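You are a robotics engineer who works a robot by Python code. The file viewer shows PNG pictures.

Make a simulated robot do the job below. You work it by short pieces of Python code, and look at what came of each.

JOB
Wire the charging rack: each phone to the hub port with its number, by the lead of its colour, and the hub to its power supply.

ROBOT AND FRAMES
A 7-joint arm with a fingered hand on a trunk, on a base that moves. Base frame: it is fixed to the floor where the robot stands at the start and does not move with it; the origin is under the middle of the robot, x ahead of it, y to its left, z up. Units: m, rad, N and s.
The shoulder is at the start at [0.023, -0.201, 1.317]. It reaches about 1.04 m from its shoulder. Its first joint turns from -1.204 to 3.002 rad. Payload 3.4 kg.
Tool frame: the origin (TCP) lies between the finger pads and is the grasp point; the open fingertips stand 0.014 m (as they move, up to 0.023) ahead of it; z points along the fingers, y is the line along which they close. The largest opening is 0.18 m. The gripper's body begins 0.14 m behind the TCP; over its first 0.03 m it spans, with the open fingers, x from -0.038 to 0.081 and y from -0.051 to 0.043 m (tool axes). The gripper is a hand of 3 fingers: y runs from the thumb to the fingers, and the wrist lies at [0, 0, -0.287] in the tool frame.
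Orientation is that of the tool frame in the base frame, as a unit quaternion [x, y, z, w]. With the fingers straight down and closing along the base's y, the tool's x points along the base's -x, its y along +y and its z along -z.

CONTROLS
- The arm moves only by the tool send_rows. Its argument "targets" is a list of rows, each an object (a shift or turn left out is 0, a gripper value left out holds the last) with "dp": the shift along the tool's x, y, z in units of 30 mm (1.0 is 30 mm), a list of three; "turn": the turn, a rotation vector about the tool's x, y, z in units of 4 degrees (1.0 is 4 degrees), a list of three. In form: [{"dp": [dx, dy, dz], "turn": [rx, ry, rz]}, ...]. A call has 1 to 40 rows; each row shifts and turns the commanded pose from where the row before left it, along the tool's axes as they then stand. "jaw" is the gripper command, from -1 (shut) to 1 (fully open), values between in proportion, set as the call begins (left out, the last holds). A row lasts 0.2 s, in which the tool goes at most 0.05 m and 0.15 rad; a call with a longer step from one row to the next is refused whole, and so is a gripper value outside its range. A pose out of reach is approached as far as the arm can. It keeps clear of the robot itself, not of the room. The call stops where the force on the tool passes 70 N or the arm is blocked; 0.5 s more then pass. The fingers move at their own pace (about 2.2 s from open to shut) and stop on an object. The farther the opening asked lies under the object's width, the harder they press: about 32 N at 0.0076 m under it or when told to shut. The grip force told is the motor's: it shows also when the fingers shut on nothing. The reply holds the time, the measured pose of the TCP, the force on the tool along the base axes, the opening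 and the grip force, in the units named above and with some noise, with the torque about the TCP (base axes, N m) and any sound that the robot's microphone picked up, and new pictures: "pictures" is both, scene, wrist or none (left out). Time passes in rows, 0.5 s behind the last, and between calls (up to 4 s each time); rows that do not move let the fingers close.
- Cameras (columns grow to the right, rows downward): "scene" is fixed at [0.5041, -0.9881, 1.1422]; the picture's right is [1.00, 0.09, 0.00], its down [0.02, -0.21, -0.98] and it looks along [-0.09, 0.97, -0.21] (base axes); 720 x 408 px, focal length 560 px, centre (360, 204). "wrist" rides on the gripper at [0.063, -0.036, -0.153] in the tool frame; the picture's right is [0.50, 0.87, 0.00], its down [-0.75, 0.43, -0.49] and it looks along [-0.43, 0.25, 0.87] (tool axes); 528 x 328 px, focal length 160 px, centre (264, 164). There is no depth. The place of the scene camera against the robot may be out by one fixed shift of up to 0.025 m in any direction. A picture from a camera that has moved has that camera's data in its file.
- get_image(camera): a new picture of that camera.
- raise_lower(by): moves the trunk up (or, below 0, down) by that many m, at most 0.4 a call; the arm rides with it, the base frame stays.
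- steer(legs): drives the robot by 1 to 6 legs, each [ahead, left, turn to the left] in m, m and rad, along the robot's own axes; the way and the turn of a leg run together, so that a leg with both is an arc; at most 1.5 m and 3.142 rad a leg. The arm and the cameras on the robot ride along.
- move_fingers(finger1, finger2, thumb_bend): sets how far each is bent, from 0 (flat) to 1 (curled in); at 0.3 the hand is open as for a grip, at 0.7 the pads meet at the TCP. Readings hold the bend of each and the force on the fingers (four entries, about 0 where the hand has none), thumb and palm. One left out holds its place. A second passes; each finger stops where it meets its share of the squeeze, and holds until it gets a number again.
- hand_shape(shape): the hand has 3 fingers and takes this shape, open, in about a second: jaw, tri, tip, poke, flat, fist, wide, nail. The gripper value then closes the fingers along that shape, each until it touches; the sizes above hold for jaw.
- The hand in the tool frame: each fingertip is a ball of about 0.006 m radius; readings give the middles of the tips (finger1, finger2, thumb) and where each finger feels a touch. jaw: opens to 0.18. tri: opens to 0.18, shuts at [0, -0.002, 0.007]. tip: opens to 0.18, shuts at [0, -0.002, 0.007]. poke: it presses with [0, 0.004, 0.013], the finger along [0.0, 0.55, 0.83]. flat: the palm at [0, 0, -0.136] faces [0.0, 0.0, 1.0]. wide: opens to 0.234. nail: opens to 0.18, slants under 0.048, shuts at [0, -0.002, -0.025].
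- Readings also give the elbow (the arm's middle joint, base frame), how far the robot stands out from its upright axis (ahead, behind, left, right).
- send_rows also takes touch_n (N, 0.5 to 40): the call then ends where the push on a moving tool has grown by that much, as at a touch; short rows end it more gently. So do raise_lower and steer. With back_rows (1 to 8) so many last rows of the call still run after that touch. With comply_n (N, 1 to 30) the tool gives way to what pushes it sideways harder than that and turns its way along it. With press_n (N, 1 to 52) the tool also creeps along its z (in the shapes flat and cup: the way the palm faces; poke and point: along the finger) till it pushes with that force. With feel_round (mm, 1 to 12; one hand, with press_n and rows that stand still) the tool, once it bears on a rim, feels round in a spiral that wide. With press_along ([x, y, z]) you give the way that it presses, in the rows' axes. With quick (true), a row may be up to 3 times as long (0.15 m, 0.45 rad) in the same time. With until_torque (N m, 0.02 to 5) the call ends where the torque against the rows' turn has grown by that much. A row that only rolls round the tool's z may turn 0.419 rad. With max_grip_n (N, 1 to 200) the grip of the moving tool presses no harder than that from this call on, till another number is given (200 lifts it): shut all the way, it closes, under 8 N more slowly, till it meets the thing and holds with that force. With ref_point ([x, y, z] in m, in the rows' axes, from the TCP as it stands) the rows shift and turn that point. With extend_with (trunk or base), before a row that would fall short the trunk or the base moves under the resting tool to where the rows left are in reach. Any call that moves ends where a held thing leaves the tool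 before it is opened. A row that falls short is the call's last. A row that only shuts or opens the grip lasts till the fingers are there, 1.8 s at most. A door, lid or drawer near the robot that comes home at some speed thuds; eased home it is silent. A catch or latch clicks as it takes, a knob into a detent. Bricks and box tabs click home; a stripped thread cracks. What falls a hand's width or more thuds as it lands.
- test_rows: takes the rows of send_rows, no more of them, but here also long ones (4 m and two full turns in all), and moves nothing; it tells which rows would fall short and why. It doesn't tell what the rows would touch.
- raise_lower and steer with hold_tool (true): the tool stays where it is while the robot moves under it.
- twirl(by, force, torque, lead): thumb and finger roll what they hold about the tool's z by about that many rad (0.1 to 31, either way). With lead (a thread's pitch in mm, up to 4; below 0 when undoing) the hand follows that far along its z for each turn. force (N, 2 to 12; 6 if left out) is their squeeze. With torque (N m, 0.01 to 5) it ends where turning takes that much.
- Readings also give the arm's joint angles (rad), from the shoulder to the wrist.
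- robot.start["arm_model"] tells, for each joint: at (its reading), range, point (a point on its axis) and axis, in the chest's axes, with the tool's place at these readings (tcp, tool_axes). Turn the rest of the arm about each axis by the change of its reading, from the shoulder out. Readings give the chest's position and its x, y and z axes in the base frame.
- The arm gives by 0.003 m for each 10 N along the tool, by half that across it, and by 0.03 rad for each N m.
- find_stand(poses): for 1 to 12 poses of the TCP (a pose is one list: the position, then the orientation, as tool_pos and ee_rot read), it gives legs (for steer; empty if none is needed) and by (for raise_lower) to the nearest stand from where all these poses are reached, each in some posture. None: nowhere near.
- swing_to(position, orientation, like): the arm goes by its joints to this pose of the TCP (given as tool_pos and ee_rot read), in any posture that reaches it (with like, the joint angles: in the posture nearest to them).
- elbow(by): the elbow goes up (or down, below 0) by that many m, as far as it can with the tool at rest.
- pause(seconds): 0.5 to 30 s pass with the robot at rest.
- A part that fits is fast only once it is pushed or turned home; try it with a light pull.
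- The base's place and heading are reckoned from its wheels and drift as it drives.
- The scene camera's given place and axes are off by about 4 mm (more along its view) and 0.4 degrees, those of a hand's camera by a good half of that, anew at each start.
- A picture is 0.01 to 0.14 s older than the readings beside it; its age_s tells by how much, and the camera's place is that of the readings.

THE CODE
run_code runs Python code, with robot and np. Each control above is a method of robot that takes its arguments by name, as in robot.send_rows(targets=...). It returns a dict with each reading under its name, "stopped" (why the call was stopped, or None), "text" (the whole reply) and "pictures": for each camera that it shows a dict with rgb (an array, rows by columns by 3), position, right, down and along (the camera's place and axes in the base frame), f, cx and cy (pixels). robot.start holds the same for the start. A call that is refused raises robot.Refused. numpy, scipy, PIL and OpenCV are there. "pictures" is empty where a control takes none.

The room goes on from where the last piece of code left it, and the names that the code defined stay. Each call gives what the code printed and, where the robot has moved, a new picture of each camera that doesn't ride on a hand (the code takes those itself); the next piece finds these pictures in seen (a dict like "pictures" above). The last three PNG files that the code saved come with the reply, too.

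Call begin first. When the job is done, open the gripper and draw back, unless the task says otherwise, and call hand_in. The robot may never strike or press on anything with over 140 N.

Request:
begin()

```text
The code runs in /workdir/runs/start0.
t: 0.0
tool_pos: [0.3677, -0.5253, 1.0959]
ee_rot: [-0.002, 1.0, 0.0, -0.001]
force: [-0.5, 0.3, -1.1]
moment: [0.01, 0.04, -0.04]
grip_width: 0.1801
grasp_force: 0.2
shape: jaw
bend: [0.3, 0.3, 0.3]
finger forces: [0.0, 0.0, 0.0, 0.0, 0.1, 0.0]
fingertips: [[0.0827, 0.0486, 0.0075], [-0.0834, 0.0474, 0.0067], [0.0001, -0.095, 0.007]]
joint angles: [1.197, 1.703, -1.019, 2.147, 1.7, -1.691, -1.108]
elbow: [0.0061, -0.5845, 1.3417]
trunk travel left (down, up): [-0.423, 0.119]
robot x, y, heading: [-0.0006, 0.0004, -0.004]
stands out: [0.46, 0.258, 0.239, 0.666]
chest position: [0.0043, -0.0085, 1.3171]
chest axes: [[0.9999, 0.0001, -0.0102], [0.0, 1.0, 0.0063], [0.0102, -0.0063, 0.9999]]
at 0 s; pictures: scene
```

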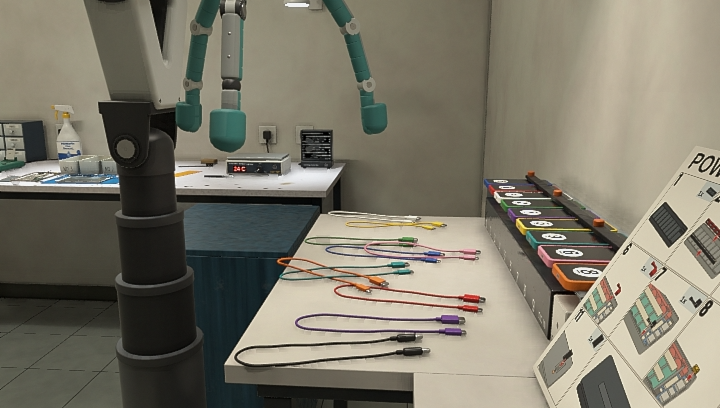

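```python
import json
from PIL import Image
s=robot.start
for k,v in s.items():
    if k not in('pictures',): print(k,v)
print(s['pictures'].keys())
r=robot.get_image(camera='wrist')
print({k:v for k,v in r['pictures']['wrist'].items() if k!='rgb'})
Image.fromarray(r['pictures']['wrist']['rgb']).resize((1056,656),Image.LANCZOS).save('w.png')
r=robot.get_image(camera='scene')
print({k:v for k,v in r['pictures']['scene'].items() if k!='rgb'})
Image.fromarray(r['pictures']['scene']['rgb']).resize((1440,816),Image.LANCZOS).save('s.png')
```

```text
stopped None
text t: 0.0
tool_pos: [0.3677, -0.5253, 1.0959]
ee_rot: [-0.002, 1.0, 0.0, -0.001]
force: [-0.5, 0.3, -1.1]
moment: [0.01, 0.04, -0.04]
grip_width: 0.1801
grasp_force: 0.2
shape: jaw
bend: [0.3, 0.3, 0.3]
finger forces: [0.0, 0.0, 0.0, 0.0, 0.1, 0.0]
fingertips: [[0.0827, 0.0486, 0.0075], [-0.0834, 0.0474, 0.0067], [0.0001, -0.095, 0.007]]
joint angles: [1.197, 1.703, -1.019, 2.147, 1.7, -1.691, -1.108]
elbow: [0.0061, -0.5845, 1.3417]
trunk travel left (down, up): [-0.423, 0.119]
robot x, y, heading: [-0.0006, 0.0004, -0.004]
stands out: [0.46, 0.258, 0.239, 0.666]
chest position: [0.0043, -0.0085, 1.3171]
chest axes: [[0.9999, 0.0001, -0.0102], [0.0, 1.0, 0.0063], [0.0102, -0.0063, 0.9999]]
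t 0.0
tool_pos [0.3677, -0.5253, 1.0959]
ee_rot [-0.002, 1.0, 0.0, -0.001]
force [-0.5, 0.3, -1.1]
moment [0.01, 0.04, -0.04]
grip_width 0.1801
grasp_force 0.2
shape jaw
bend [0.3, 0.3, 0.3]
finger forces [0.0, 0.0, 0.0, 0.0, 0.1, 0.0]
fingertips [[0.0827, 0.0486, 0.0075], [-0.0834, 0.0474, 0.0067], [0.0001, -0.095, 0.007]]
joint angles [1.197, 1.703, -1.019, 2.147, 1.7, -1.691, -1.108]
elbow [0.0061, -0.5845, 1.3417]
trunk travel left (down, up) [-0.423, 0.119]
robot x, y, heading [-0.0006, 0.0004, -0.004]
stands out [0.46, 0.258, 0.239, 0.666]
chest position [0.0043, -0.0085, 1.3171]
chest axes [[0.9999, 0.0001, -0.0102], [0.0, 1.0, 0.0063], [0.0102, -0.0063, 0.9999]]
arm_model {'at': [1.1966, 1.70344, -1.01875, 2.14606, 1.70065, -1.69053, -1.10828], 'range': [[-1.15192, 2.96706], [-0.40143, 2.56563], [-2.56563, 2.56563], [0.03491, 2.51327], [-2.86234, 2.86234], [-2.00713, 2.00713], [-3.00197, 3.00197]], 'point': [[0.0184, -0.1178, 0.0013], [0.0184, -0.1927, 0.0018], [0.0042, -0.3071, 0.0081], [0.0024, -0.5776, 0.0285], [0.1169, -0.5556, 0.0471], [0.3608, -0.5074, 0.0778], [0.3614, -0.5081, 0.0228]], 'axis': [[-0.0001, -1.0, 0.0063], [-0.3645, -0.0058, -0.9312], [-0.1232, -0.9909, 0.0544], [-0.1737, 0.0755, 0.9819], [0.8868, 0.4455, 0.1227], [0.4471, -0.8944, 0.0159], [0.01, -0.0128, -0.9999]], 'slides': [False, False, False, False, False, False, False], 'tcp': [0.3637, -0.511, -0.2094], 'tool_axes': [[-0.9999, -0.0011, -0.01], [-0.001, 0.9999, -0.0128], [0.01, -0.0128, -0.9999]]}
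dict_keys(['scene', 'wrist'])
{'position': array([ 0.3039, -0.5611,  1.2493]), 'right': array([-5.003e-01,  8.658e-01, -2.000e-04]), 'down': array([0.7536, 0.4355, 0.4923]), 'along': array([ 0.4263,  0.2461, -0.8704]), 'f': 159.9, 'cx': 264.0, 'cy': 164.0, 'age_s': 0.107}
{'position': array([ 0.5041, -0.9881,  1.1422]), 'right': array([0.9958, 0.0919, 0.    ]), 'down': array([ 0.0193, -0.2092, -0.9777]), 'along': array([-0.0898,  0.9735, -0.2101]), 'f': 560.5, 'cx': 360.0, 'cy': 204.0, 'age_s': 0.101}
at 0 s; pictures: w.png, s.png
```

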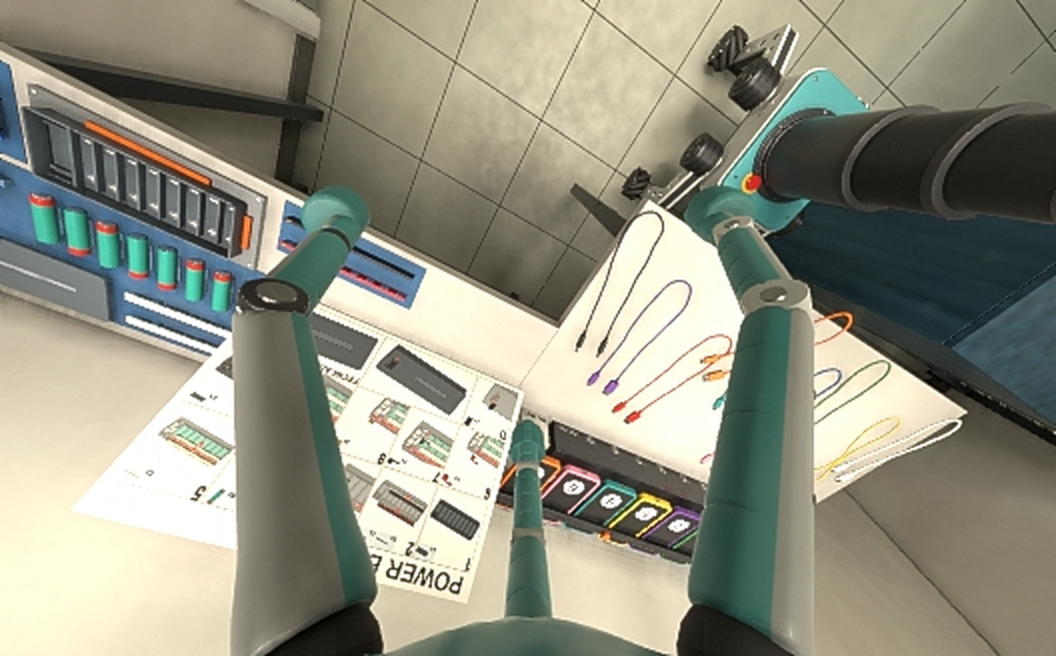

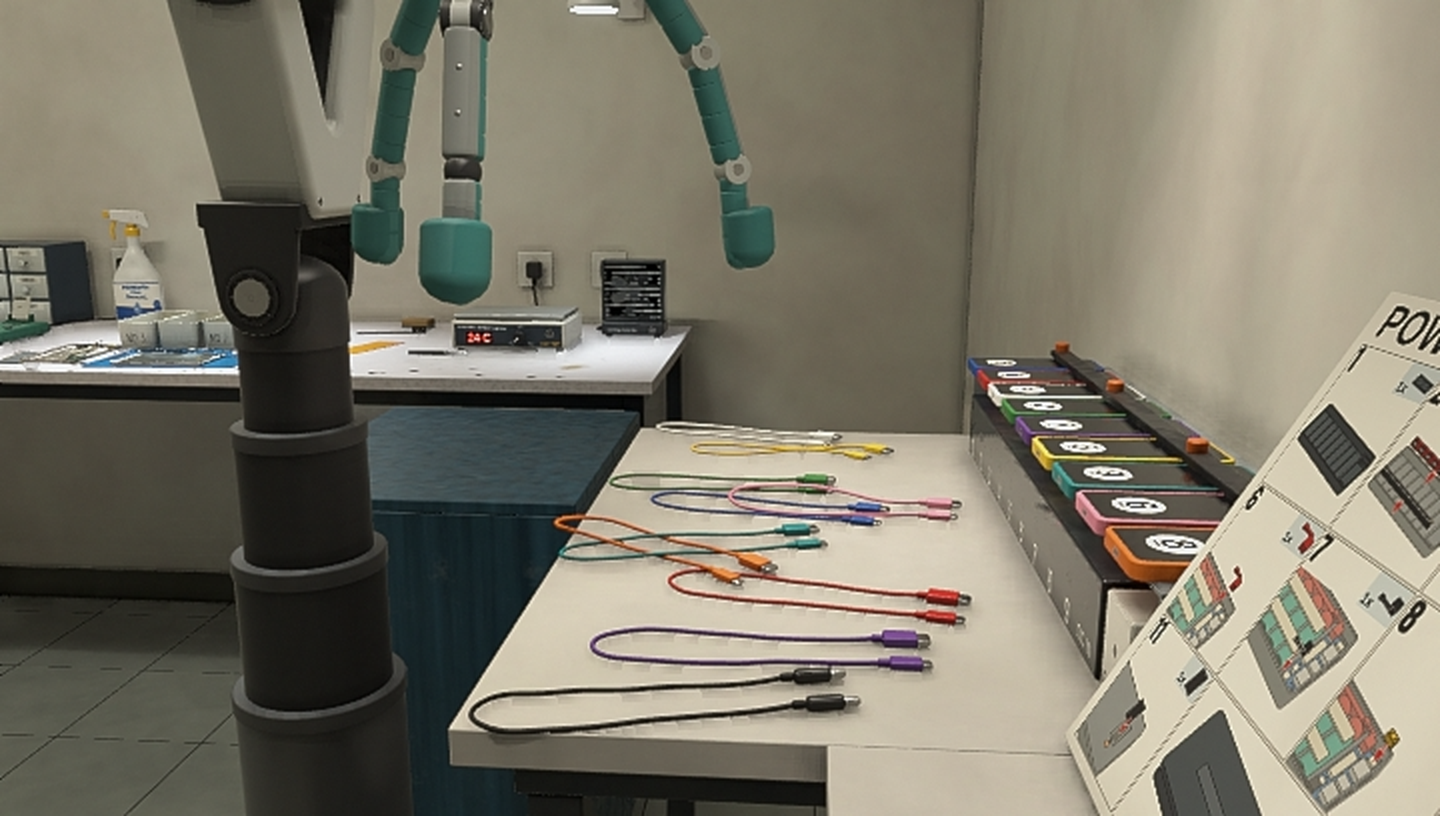

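```python
open('h.py','w').write('''
import numpy as np, cv2, pickle
from PIL import Image, ImageDraw
from scipy.spatial.transform import Rotation as Rot
np.set_printoptions(precision=4,suppress=True,linewidth=150)
def ray(c,u,v):
    d=np.array(c['along'])+np.array(c['right'])*(u-c['cx'])/c['f']+np.array(c['down'])*(v-c['cy'])/c['f']
    return np.array(c['position']),d/np.linalg.norm(d)
def proj(c,p):
    d=np.array(p,float)-np.array(c['position'])
    z=d@np.array(c['along'])
    return np.stack([c['cx']+c['f']*(d@np.array(c['right']))/z,c['cy']+c['f']*(d@np.array(c['down']))/z],-1)
def onplane(c,u,v,val,ax=2):
    o,d=ray(c,u,v); return o+d*(val-o[ax])/d[ax]
def tri(obs):
    A=np.zeros((3,3));b=np.zeros(3)
    for c,u,v in obs:
        o,d=ray(c,u,v);M=np.eye(3)-np.outer(d,d);A+=M;b+=M@o
    p=np.linalg.solve(A,b)
    return p,[np.round(proj(c,p)-[u,v],1) for c,u,v in obs]
def save(c,name,box=None,k=2,grid=0):
    a=c['rgb'] if isinstance(c,dict) else c
    if box is None: box=(0,0,a.shape[1],a.shape[0])
    x0,y0,x1,y1=[int(round(b)) for b in box]
    im=Image.fromarray(a).crop((x0,y0,x1,y1)).resize((int((x1-x0)*k),int((y1-y0)*k)),Image.BICUBIC)
    if grid:
        d=ImageDraw.Draw(im)
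        for x in range((x0//grid+1)*grid,x1,grid):
            X=(x-x0+.5)*k; d.line([(X,0),(X,8)],fill=(255,255,0)); d.text((X+2,8),str(x),fill=(255,255,0))
        for y in range((y0//grid+1)*grid,y1,grid):
            Y=(y-y0+.5)*k; d.line([(0,Y),(8,Y)],fill=(255,255,0)); d.text((10,Y-4),str(y),fill=(255,255,0))
    im.save(name); return im
''')
exec(open('h.py').read())
S0=robot.get_image(camera='scene')['pictures']['scene']
W0=robot.get_image(camera='wrist')['pictures']['wrist']
print(tri([(S0,225,363),(W0,323,100)]))
print(tri([(S0,413,373),(W0,279,163)]))
print(tri([(S0,412,351),(W0,290,170)]))
print(tri([(S0,321,214),(W0,484,206)]))
print(tri([(S0,587,272),(W0,268,236)]))
print(tri([(S0,570,253),(W0,287,243)]))
```

```text
(array([ 0.2849, -0.4014,  0.8199]), [array([-4.9,  1.1]), array([-0.6,  2.4])])
(array([ 0.5024, -0.3939,  0.8101]), [array([-7.2,  4.2]), array([-0.7,  3. ])])
(array([ 0.5021, -0.3527,  0.8174]), [array([-6. ,  3.6]), array([-0.6,  2.6])])
(array([0.2754, 0.3442, 0.8224]), [array([-3.6,  1.9]), array([-0.8,  2.7])])
(array([ 0.7149, -0.3113,  0.9085]), [array([-5.7,  6. ]), array([-0.8,  3.2])])
(array([ 0.7145, -0.2349,  0.9089]), [array([-5.3,  5.8]), array([-0.7,  3.3])])
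at 0 s; pictures: none, as the robot has not moved
```

```python
open('h2.py','w').write('''
ST={'r':None}
def upd(r):
    if r is not None and 'tool_pos' in r: ST['r']=r
    return r
def pose(r=None):
    r=r or ST['r']; return np.array(r['tool_pos'],float),Rot.from_quat(r['ee_rot']).as_matrix()
def brief(r=None,tag=''):
    r=r or ST['r']
    p,R=pose(r)
    print(tag,'t',r['t'],'p',p,'q',r['ee_rot'],'F',r['force'],'M',r['moment'],'w',r['grip_width'],'g',r['grasp_force'],'stop',r['stopped'])
def rows_to(p0,R0,p1,R1,step=0.03,ang=0.1,n=None):
    rv=Rot.from_matrix(R0.T@R1).as_rotvec()
    if n is None: n=max(1,int(np.ceil(np.linalg.norm(p1-p0)/step-1e-6)),int(np.ceil(np.linalg.norm(rv)/ang-1e-6)))
    rows=[];R=R0.copy();dR=Rot.from_rotvec(rv/n).as_matrix()
    for i in range(n):
        rows.append({'dp':list(map(float,R.T@(p1-p0)/n/0.03)),'turn':list(map(float,rv/n/np.radians(4)))})
        R=R@dR
    return rows
def send(rows,**k):
    return upd(robot.send_rows(targets=rows,**k))
def still(n=1,**k):
    return send([{'dp':[0,0,0]}]*n,**k)
def goto(p=None,R=None,step=0.03,ang=0.1,check=False,**k):
    p0,R0=pose()
    p=p0 if p is None else np.array(p,float); R=R0 if R is None else R
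    rows=rows_to(p0,R0,p,R,step,ang)
    if check:
        t=robot.test_rows(targets=rows_to(p0,R0,p,R,n=min(40,len(rows))));print(t['text'])
    while rows:
        r=send(rows[:40],**k);rows=rows[40:]
        if r['stopped']: print('STOPPED',r['stopped']);break
    return r
def rel(d,step=0.03,**k):
    p0,R0=pose()
    return send(rows_to(p0,R0,p0+np.array(d,float),R0,step),**k)
def wr():
    r=robot.get_image(camera='wrist'); upd(r); c=r['pictures']['wrist']; c['tool']=pose(); return c
def sc():
    r=robot.get_image(camera='scene'); upd(r); return r['pictures']['scene']
RD=np.array([[-1,0,0],[0,1,0],[0,0,-1.]])
def Rz(a): return Rot.from_euler('z',a,degrees=True).as_matrix()
def Ry(a): return Rot.from_euler('y',a,degrees=True).as_matrix()
def Rx(a): return Rot.from_euler('x',a,degrees=True).as_matrix()
''')
exec(open('h2.py').read())
r=robot.get_image(camera='wrist');print(r.keys())
upd(robot.start)
r=goto([0.45,-0.25,1.08],RD,check=True);brief()
W1=wr();save(W1,'w1.png',k=2.5)
r=goto([0.45,0.05,1.08],RD,check=True);brief()
W2=wr();save(W2,'w2.png',k=2.5)
print(r['text'])
```

```text
dict_keys(['stopped', 'text', 'taken', 'pictures'])
every row is in reach
fingertips at the last pose, as now bent (base frame): [[0.366, -0.2, 1.074], [0.532, -0.201, 1.074], [0.449, -0.345, 1.074]]
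 t 3.4 p [ 0.4507 -0.249   1.0813] q [-0.002, 1.0, 0.0, -0.001] F [-0.3, 0.3, -0.4] M [-0.03, 0.0, 0.03] w 0.1801 g 0.0 stop None
every row is in reach
fingertips at the last pose, as now bent (base frame): [[0.367, 0.099, 1.073], [0.533, 0.098, 1.073], [0.45, -0.046, 1.073]]
 t 6.1 p [0.4494 0.0501 1.0803] q [0.004, 1.0, -0.002, 0.002] F [0.7, -0.1, -0.3] M [0.04, 0.01, 0.02] w 0.1801 g 0.0 stop None
t: 6.1
tool_pos: [0.4494, 0.0501, 1.0803]
ee_rot: [0.004, 1.0, -0.002, 0.002]
force: [0.7, -0.1, -0.3]
moment: [0.04, 0.01, 0.02]
grip_width: 0.1801
grasp_force: 0.0
shape: jaw
bend: [0.3, 0.3, 0.3]
finger forces: [0.1, 0.0, 0.0, 0.0, 0.1, 0.0]
fingertips: [[0.0827, 0.0486, 0.0075], [-0.0834, 0.0474, 0.0067], [0.0001, -0.095, 0.007]]
joint angles: [1.541, 0.358, -1.391, 2.065, 1.613, -1.74, 0.145]
elbow: [0.3979, -0.3035, 1.3089]
joints allow a turn about the tool's z of: [2.793, -3.142]
trunk travel left (down, up): [-0.423, 0.119]
robot x, y, heading: [-0.0006, 0.0002, -0.004]
stands out: [0.542, 0.256, 0.239, 0.375]
chest position: [0.0064, -0.003, 1.3196]
chest axes: [[0.9999, 0.0001, -0.0118], [-0.0001, 1.0, 0.0023], [0.0118, -0.0023, 0.9999]]
at 6 s; pictures: scene, w1.png, w2.png
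```

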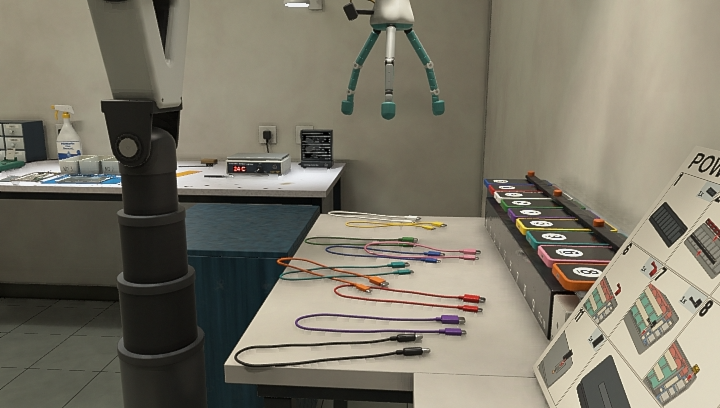

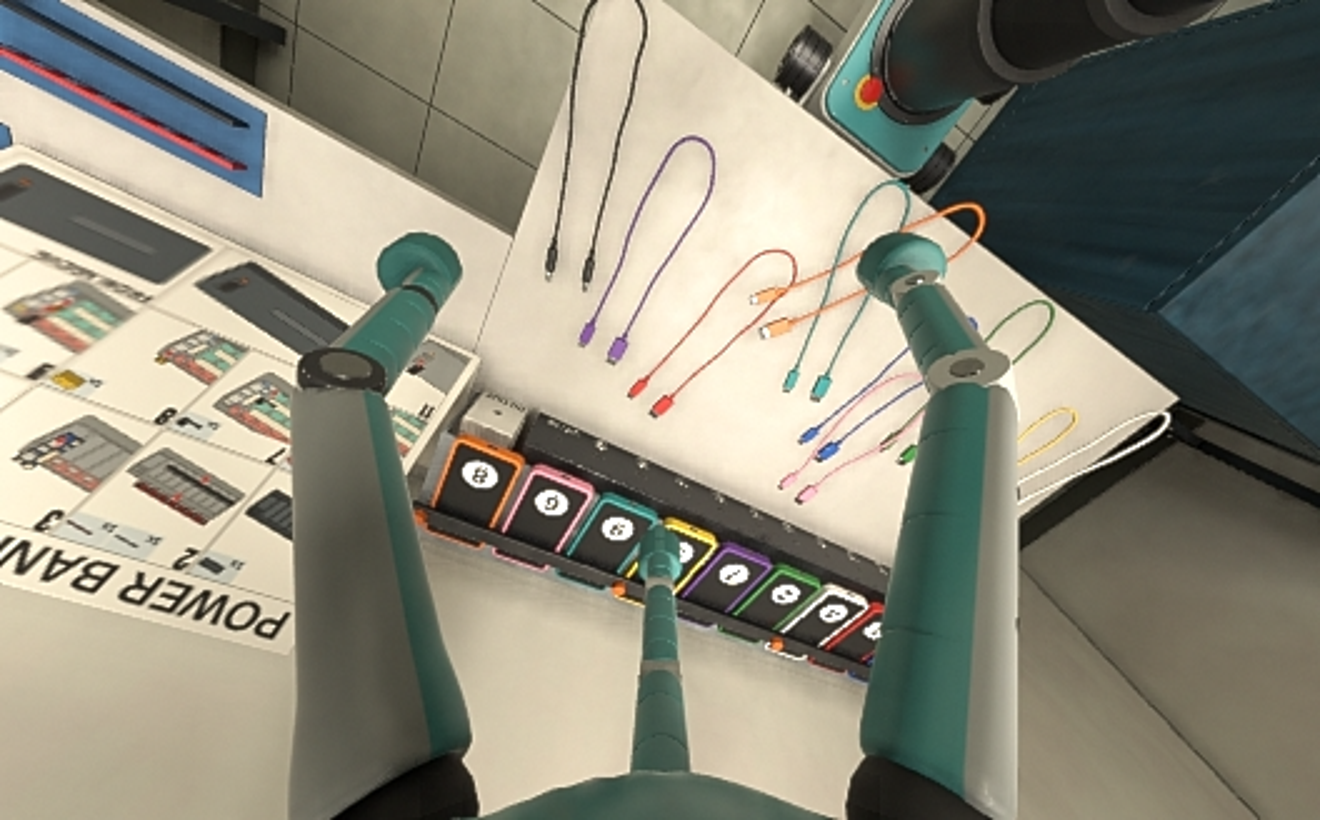

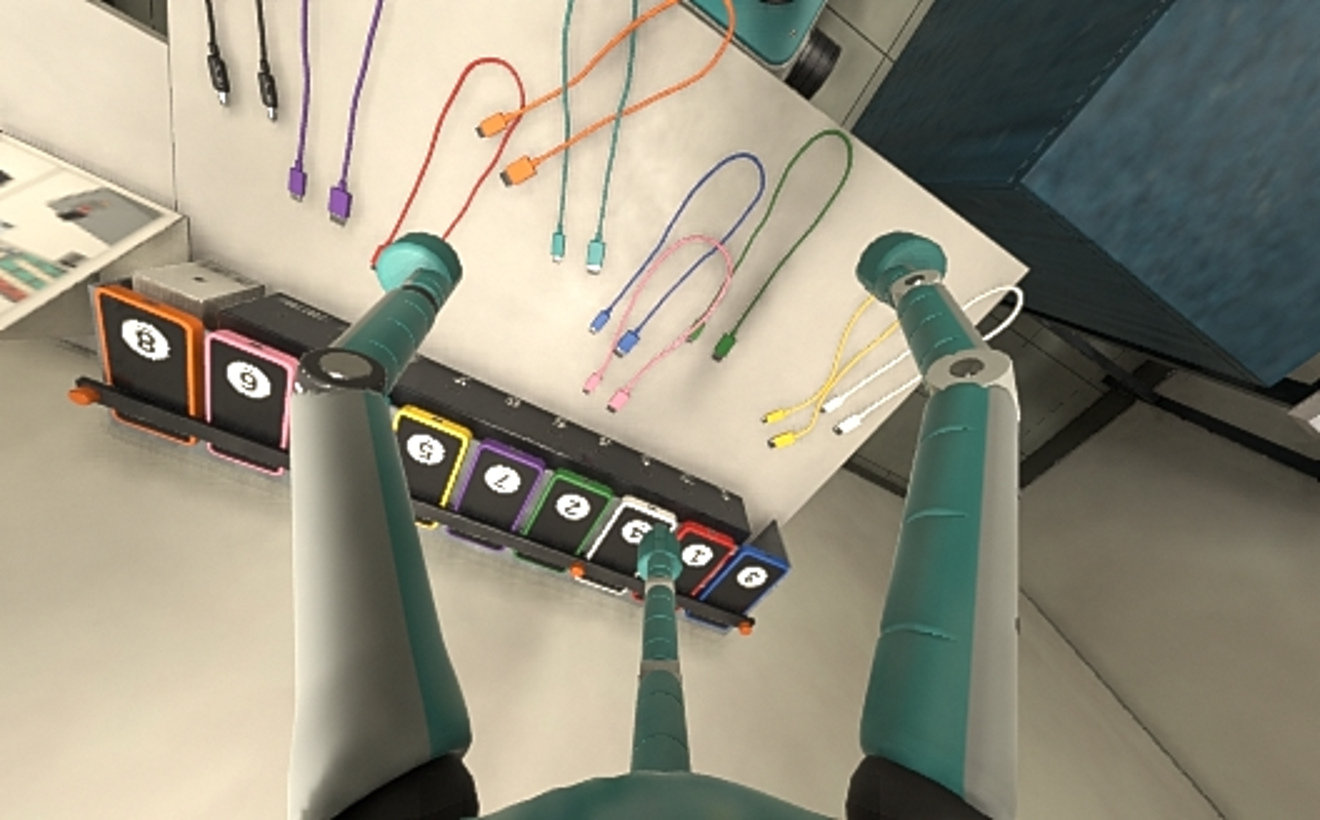

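```python
r=goto([0.45,-0.40,1.03],RD);brief()
ims=[]
for sh in ['nail','tip','jaw']:
    r=upd(robot.hand_shape(shape=sh)); print(sh,r['grip_width'],r['fingertips'],r['bend'])
    for j in [-0.4,-0.7,-0.85,-1]:
        r=still(1,jaw=j); print(sh,j,r['grip_width'],r['fingertips'],r['bend'],r['grasp_force'])
        if j==-0.85:
            c=sc(); w=wr()
            ims.append((c['rgb'][:260,260:440].copy(),w['rgb'].copy()))
a=np.hstack([i[0] for i in ims]); save(a,'a.png',k=3)
save(np.vstack([i[1] for i in ims]),'b.png',k=1.5)
```

```text
t 9.9 p [ 0.4518 -0.3996  1.0275] q [-0.001, 1.0, 0.002, 0.002] F [0.5, -0.1, -1.1] M [-0.01, 0.02, 0.01] w 0.1801 g 0.0 stop None
nail 0.1801 [[0.0827, 0.0486, 0.0075], [-0.0834, 0.0474, 0.0067], [0.0001, -0.095, 0.007]] [0.3, 0.3, 0.3]
nail -0.4 0.0549 [[0.0215, 0.013, -0.0159], [-0.0224, 0.0135, -0.016], [0.001, -0.0293, -0.0165]] [0.65, 0.65, 0.48] 0.0
nail -0.7 0.025 [[0.0125, 0.0068, -0.028], [-0.0122, 0.007, -0.028], [-0.0001, -0.0158, -0.0277]] [0.72, 0.72, 0.48] 0.0
nail -0.85 0.0136 [[0.0111, 0.0072, -0.0252], [-0.0111, 0.0075, -0.0254], [-0.0005, -0.0131, -0.0255]] [0.72, 0.72, 0.48] 0.1
nail -1 0.0 [[0.004, 0.0033, -0.0254], [-0.0036, 0.0023, -0.0264], [0.0, -0.0025, -0.0267]] [0.75, 0.75, 0.5] 31.5
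tip 0.1785 [[0.0822, 0.0474, 0.0085], [-0.0824, 0.048, 0.0085], [0.0004, -0.0929, 0.008]] [0.31, 0.31, 0.31]
tip -0.4 0.0536 [[0.0285, 0.0154, 0.0065], [-0.0278, 0.0166, 0.0071], [-0.0003, -0.0326, 0.0064]] [0.58, 0.58, 0.58] 0.0
tip -0.7 0.0266 [[0.0169, 0.0094, 0.0076], [-0.0163, 0.0102, 0.0068], [-0.0003, -0.0195, 0.007]] [0.64, 0.64, 0.64] 0.0
tip -0.85 0.0112 [[0.0107, 0.0059, 0.008], [-0.0109, 0.006, 0.0071], [-0.0002, -0.0124, 0.007]] [0.67, 0.67, 0.67] 0.0
tip -1 0.0001 [[0.0046, 0.0039, 0.0068], [-0.0032, 0.0025, 0.007], [0.0001, -0.0029, 0.0059]] [0.7, 0.71, 0.72] 31.7
jaw 0.1778 [[0.0753, 0.0432, 0.0102], [-0.0755, 0.0446, 0.0098], [0.0003, -0.0928, 0.0077]] [0.34, 0.34, 0.3]
jaw -0.4 0.0532 [[0.0293, 0.0163, 0.0069], [-0.0293, 0.0161, 0.0061], [-0.0001, -0.0332, 0.0078]] [0.58, 0.58, 0.58] 0.1
jaw -0.7 0.0283 [[0.0163, 0.0082, 0.0071], [-0.0161, 0.0096, 0.0073], [0.0005, -0.0196, 0.0075]] [0.64, 0.65, 0.64] 0.1
jaw -0.85 0.0119 [[0.0112, 0.0066, 0.0079], [-0.0104, 0.0063, 0.0077], [-0.0007, -0.0132, 0.0061]] [0.67, 0.67, 0.67] 0.1
jaw -1 0.0 [[0.002, 0.0036, 0.0074], [-0.0026, 0.0038, 0.0082], [-0.0002, -0.001, 0.0053]] [0.7, 0.7, 0.72] 32.3
at 31 s; pictures: scene, a.png, b.png
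```

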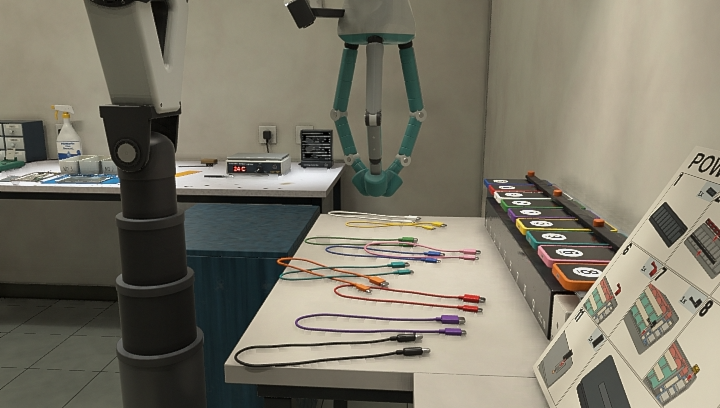

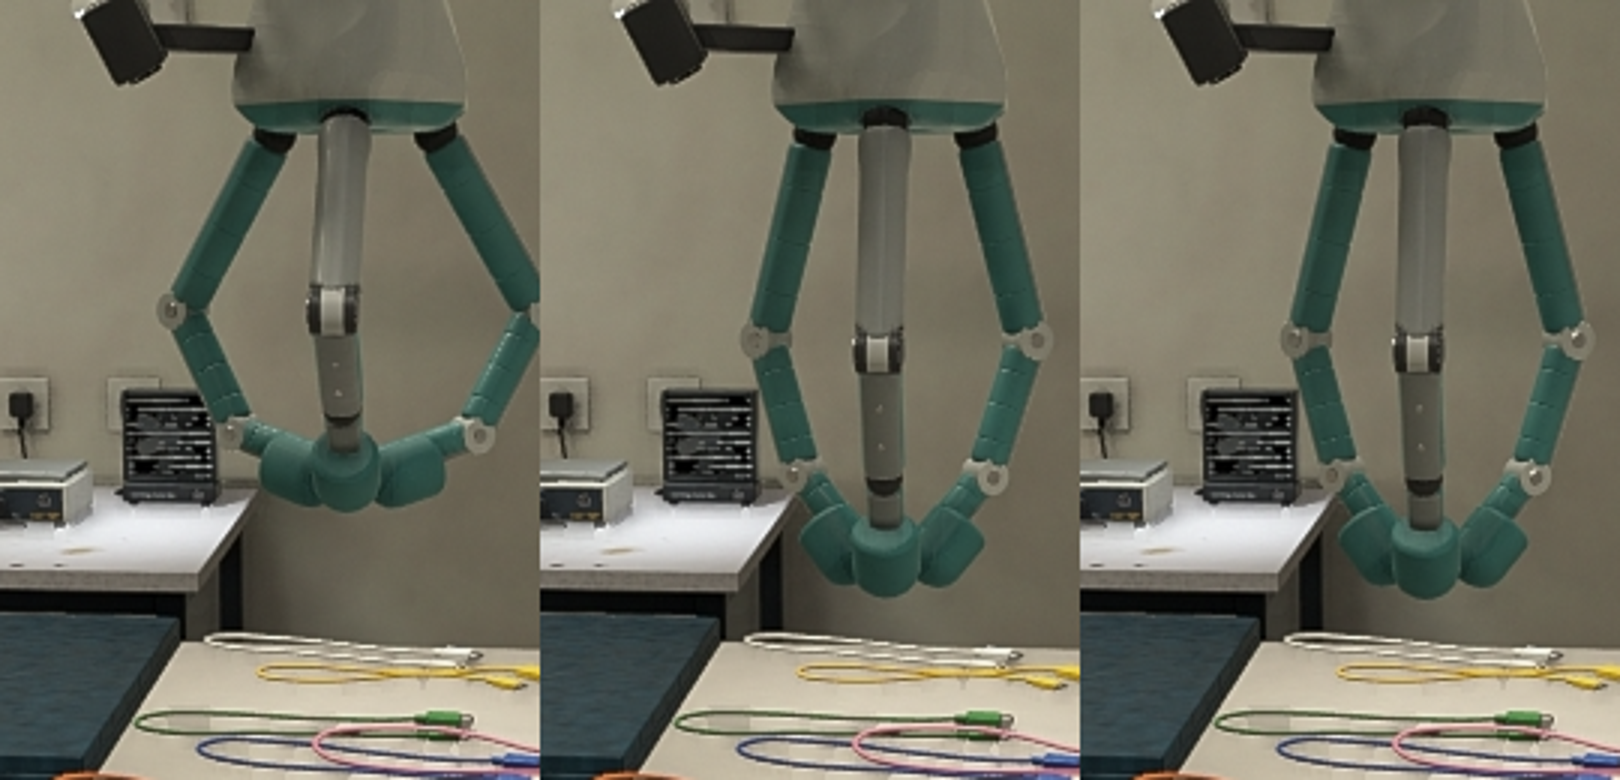

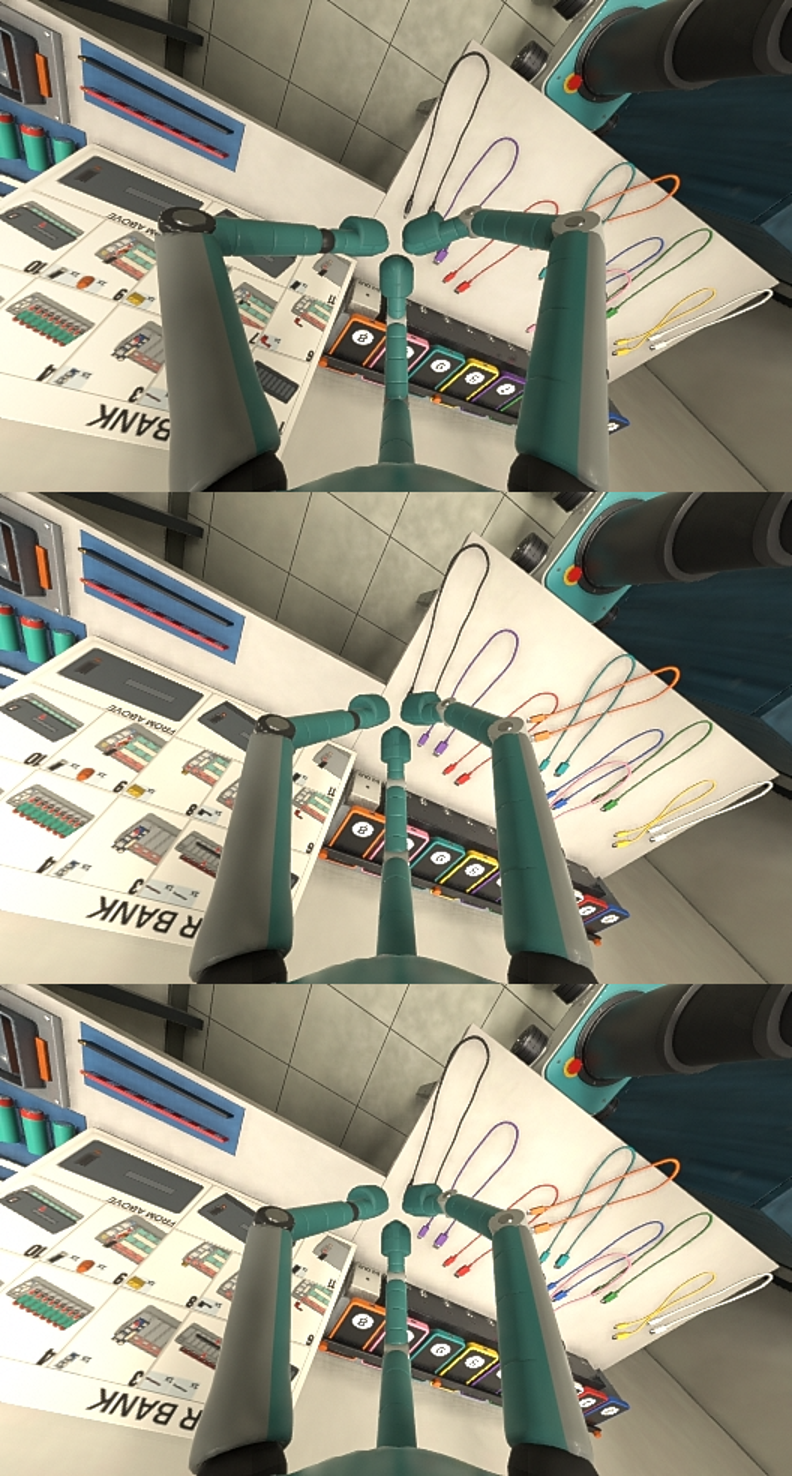

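```python
upd(robot.hand_shape(shape='tip'))
RV=Ry(-45)@Rz(-30)@RD
r=goto([0.52,-0.22,1.0],RV,check=True);brief();print(r['joint angles'],r['elbow'])
r=goto([0.55,-0.22,0.92],RV,check=True);brief();print(r['joint angles'],r['elbow'])
W3=wr();save(np.rot90(W3['rgb'],2).copy(),'w1.png',k=3)
```

```text
every row is in reach
fingertips at the last pose, as now bent (base frame): [[0.495, -0.143, 0.963], [0.592, -0.219, 1.061], [0.496, -0.296, 0.963]]
 t 35.6 p [ 0.5198 -0.2189  1.0008] q [0.239, 0.894, 0.098, 0.366] F [0.4, -0.5, -0.2] M [0.0, -0.03, 0.01] w 0.179 g 0.2 stop None
[0.168, 0.703, -0.546, 2.494, 0.147, -1.6, -0.195] [0.0994, -0.4382, 1.022]
every row is in reach
fingertips at the last pose, as now bent (base frame): [[0.521, -0.137, 0.881], [0.623, -0.221, 0.984], [0.521, -0.304, 0.881]]
 t 36.8 p [ 0.55   -0.2196  0.9194] q [0.239, 0.893, 0.099, 0.369] F [0.2, -0.8, 0.3] M [0.01, 0.01, -0.03] w 0.179 g 0.1 stop None
[0.089, 0.672, -0.586, 2.281, 0.033, -1.351, -0.199] [0.0755, -0.4242, 1.0076]
at 37 s; pictures: scene, w1.png
```

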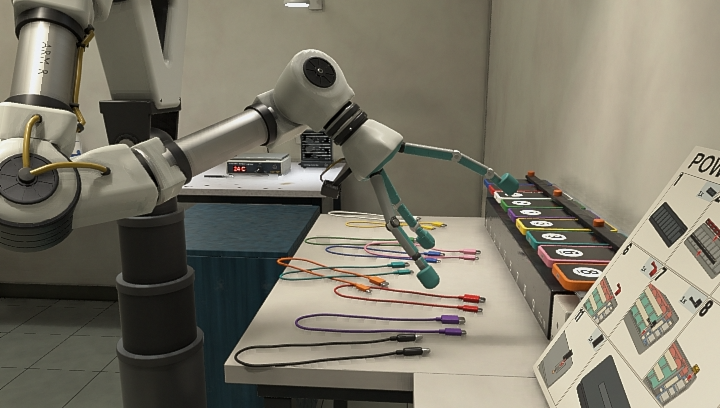

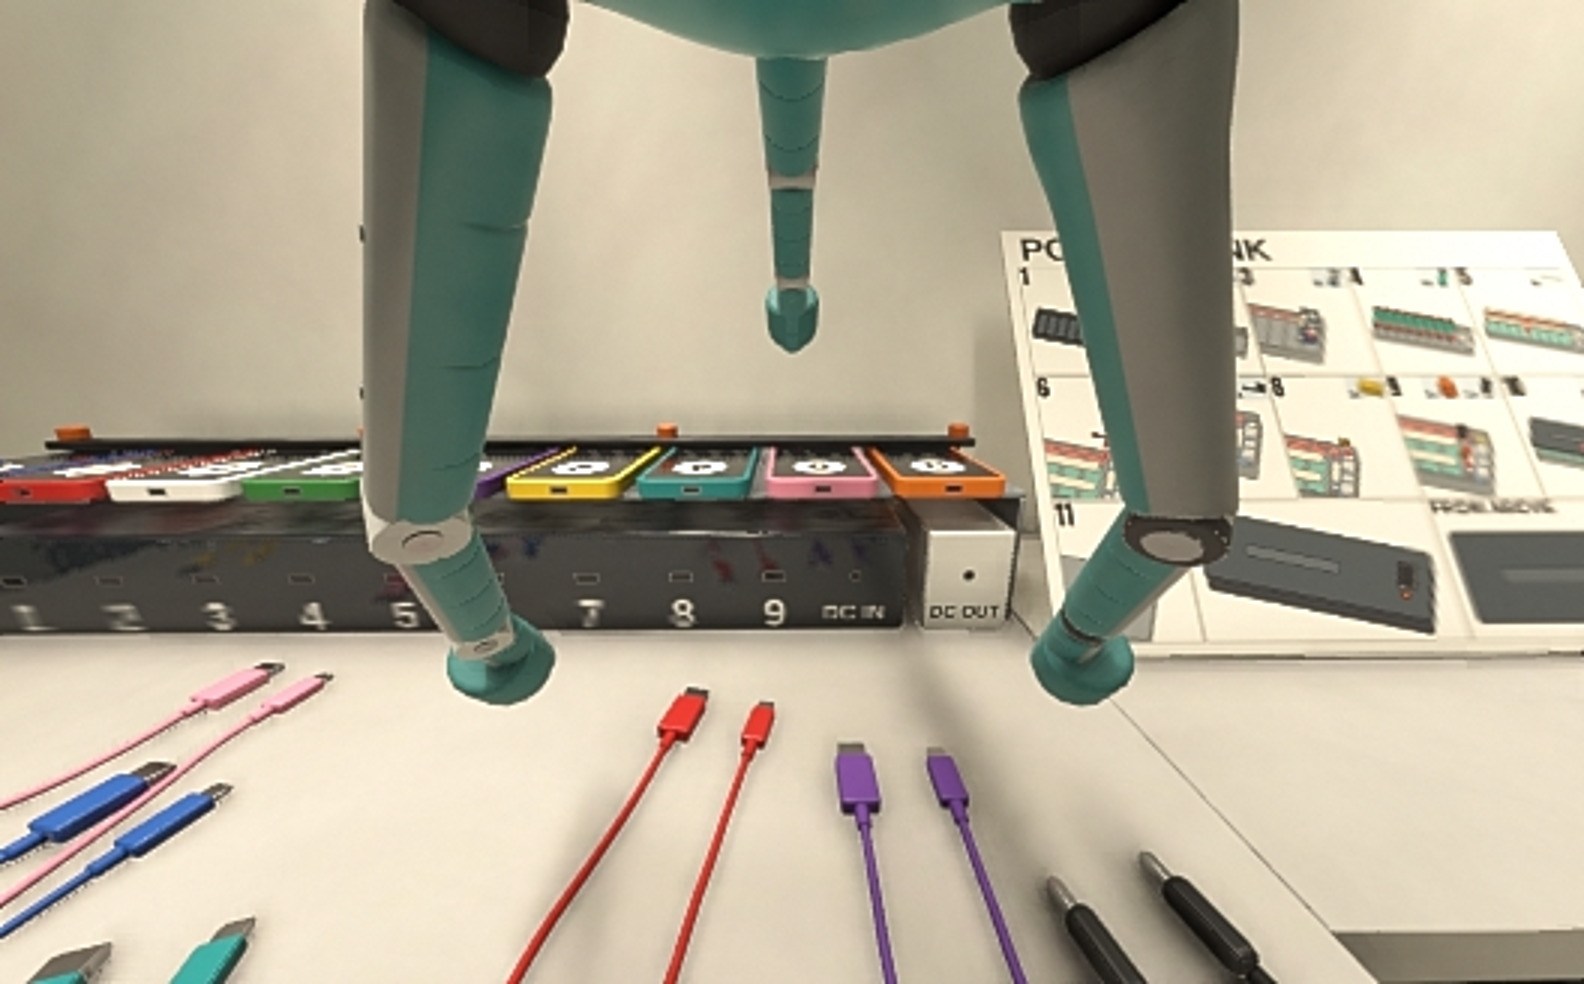

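```python
def un(c,u,v,k=3,box=(0,0)): # coords in the 180-rotated, k-scaled picture -> raw pixel
    return 527-((u+.5)/k-.5+box[0]), 327-((v+.5)/k-.5+box[1])
print(onplane(W3,*un(W3,780,628),0.82), onplane(W3,*un(W3,300,632),0.82))
r=goto([0.62,-0.22,0.915],RV,touch_n=5);brief()
W4=wr();save(np.rot90(W4['rgb'],2).copy(),'w1.png',k=3)
print(tri([(W3,*un(W3,968,575)),(S0,560,305)]))
```

```text
[ 0.6451 -0.2119  0.82  ] [0.6406 0.0715 0.82  ]
 t 40.0 p [ 0.6214 -0.2191  0.9157] q [0.239, 0.893, 0.099, 0.369] F [0.8, -1.0, 0.5] M [0.04, -0.01, 0.0] w 0.179 g 0.0 stop None
(array([ 0.6792, -0.3267,  0.8599]), [array([ 3. , 10.2]), array([-8.3, 14. ])])
at 40 s; pictures: scene, w1.png
```

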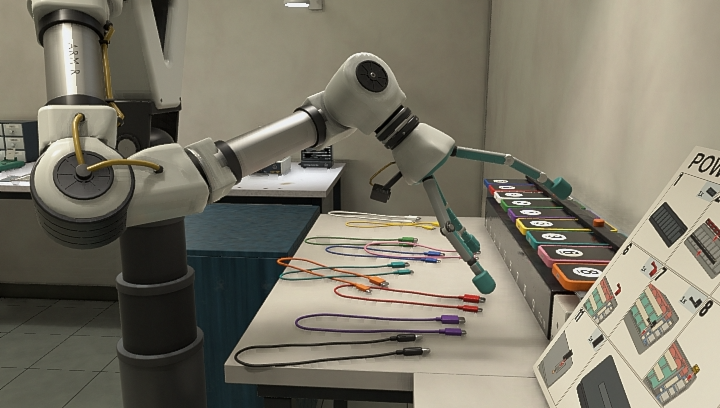

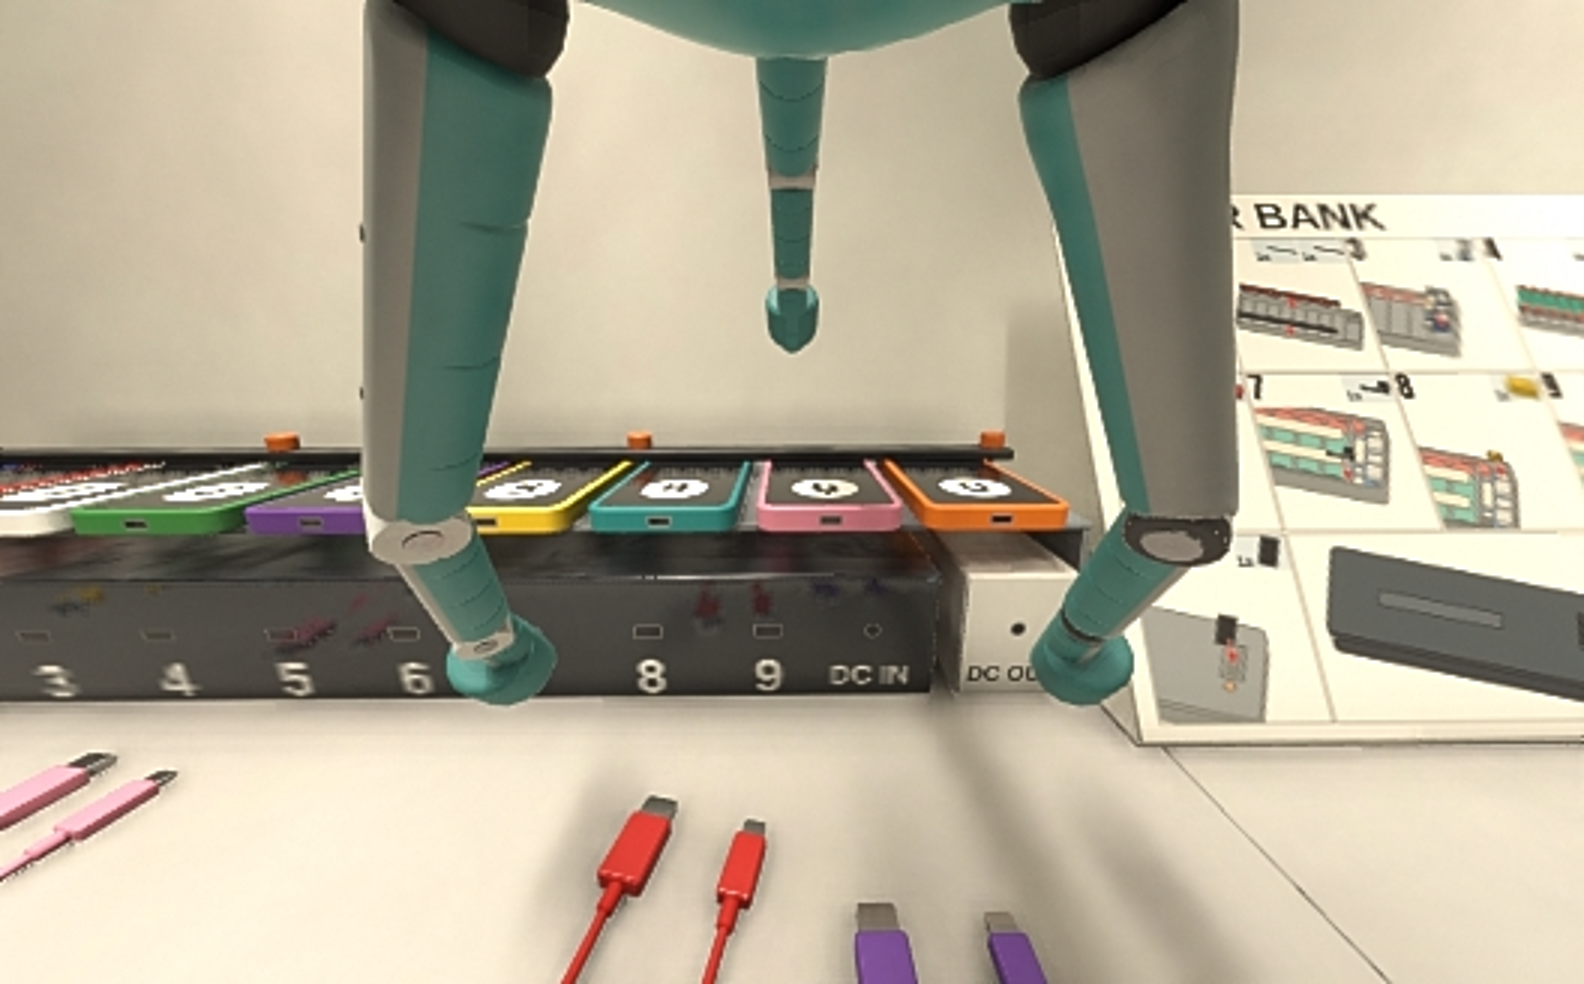

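```python
views=[W3,W4]
for y in [-0.11,0.0,0.11,0.22]:
    r=goto([0.62,y,0.92],RV,touch_n=5);brief();still(2)
    views.append(wr())
save(np.vstack([np.rot90(v['rgb'],2)[130:] for v in views[2:4]]),'w1.png',k=3)
save(np.vstack([np.rot90(v['rgb'],2)[130:] for v in views[4:6]]),'w2.png',k=3)
```

```text
t 45.2 p [ 0.62   -0.1102  0.9223] q [0.239, 0.891, 0.101, 0.373] F [0.8, -0.3, 0.1] M [0.03, 0.04, 0.0] w 0.179 g 0.0 stop None
 t 50.6 p [ 0.618  -0.0023  0.9204] q [0.24, 0.893, 0.099, 0.368] F [0.6, 0.3, 1.2] M [0.02, -0.02, -0.02] w 0.179 g 0.1 stop None
 t 56.1 p [0.62   0.1123 0.9184] q [0.24, 0.893, 0.099, 0.368] F [0.2, -0.3, -0.4] M [0.0, 0.0, -0.01] w 0.179 g 0.1 stop None
 t 61.4 p [0.6212 0.2194 0.9179] q [0.239, 0.891, 0.097, 0.373] F [-0.2, 0.4, -0.6] M [0.0, -0.01, -0.04] w 0.179 g 0.1 stop None
at 62 s; pictures: scene, w1.png, w2.png
```

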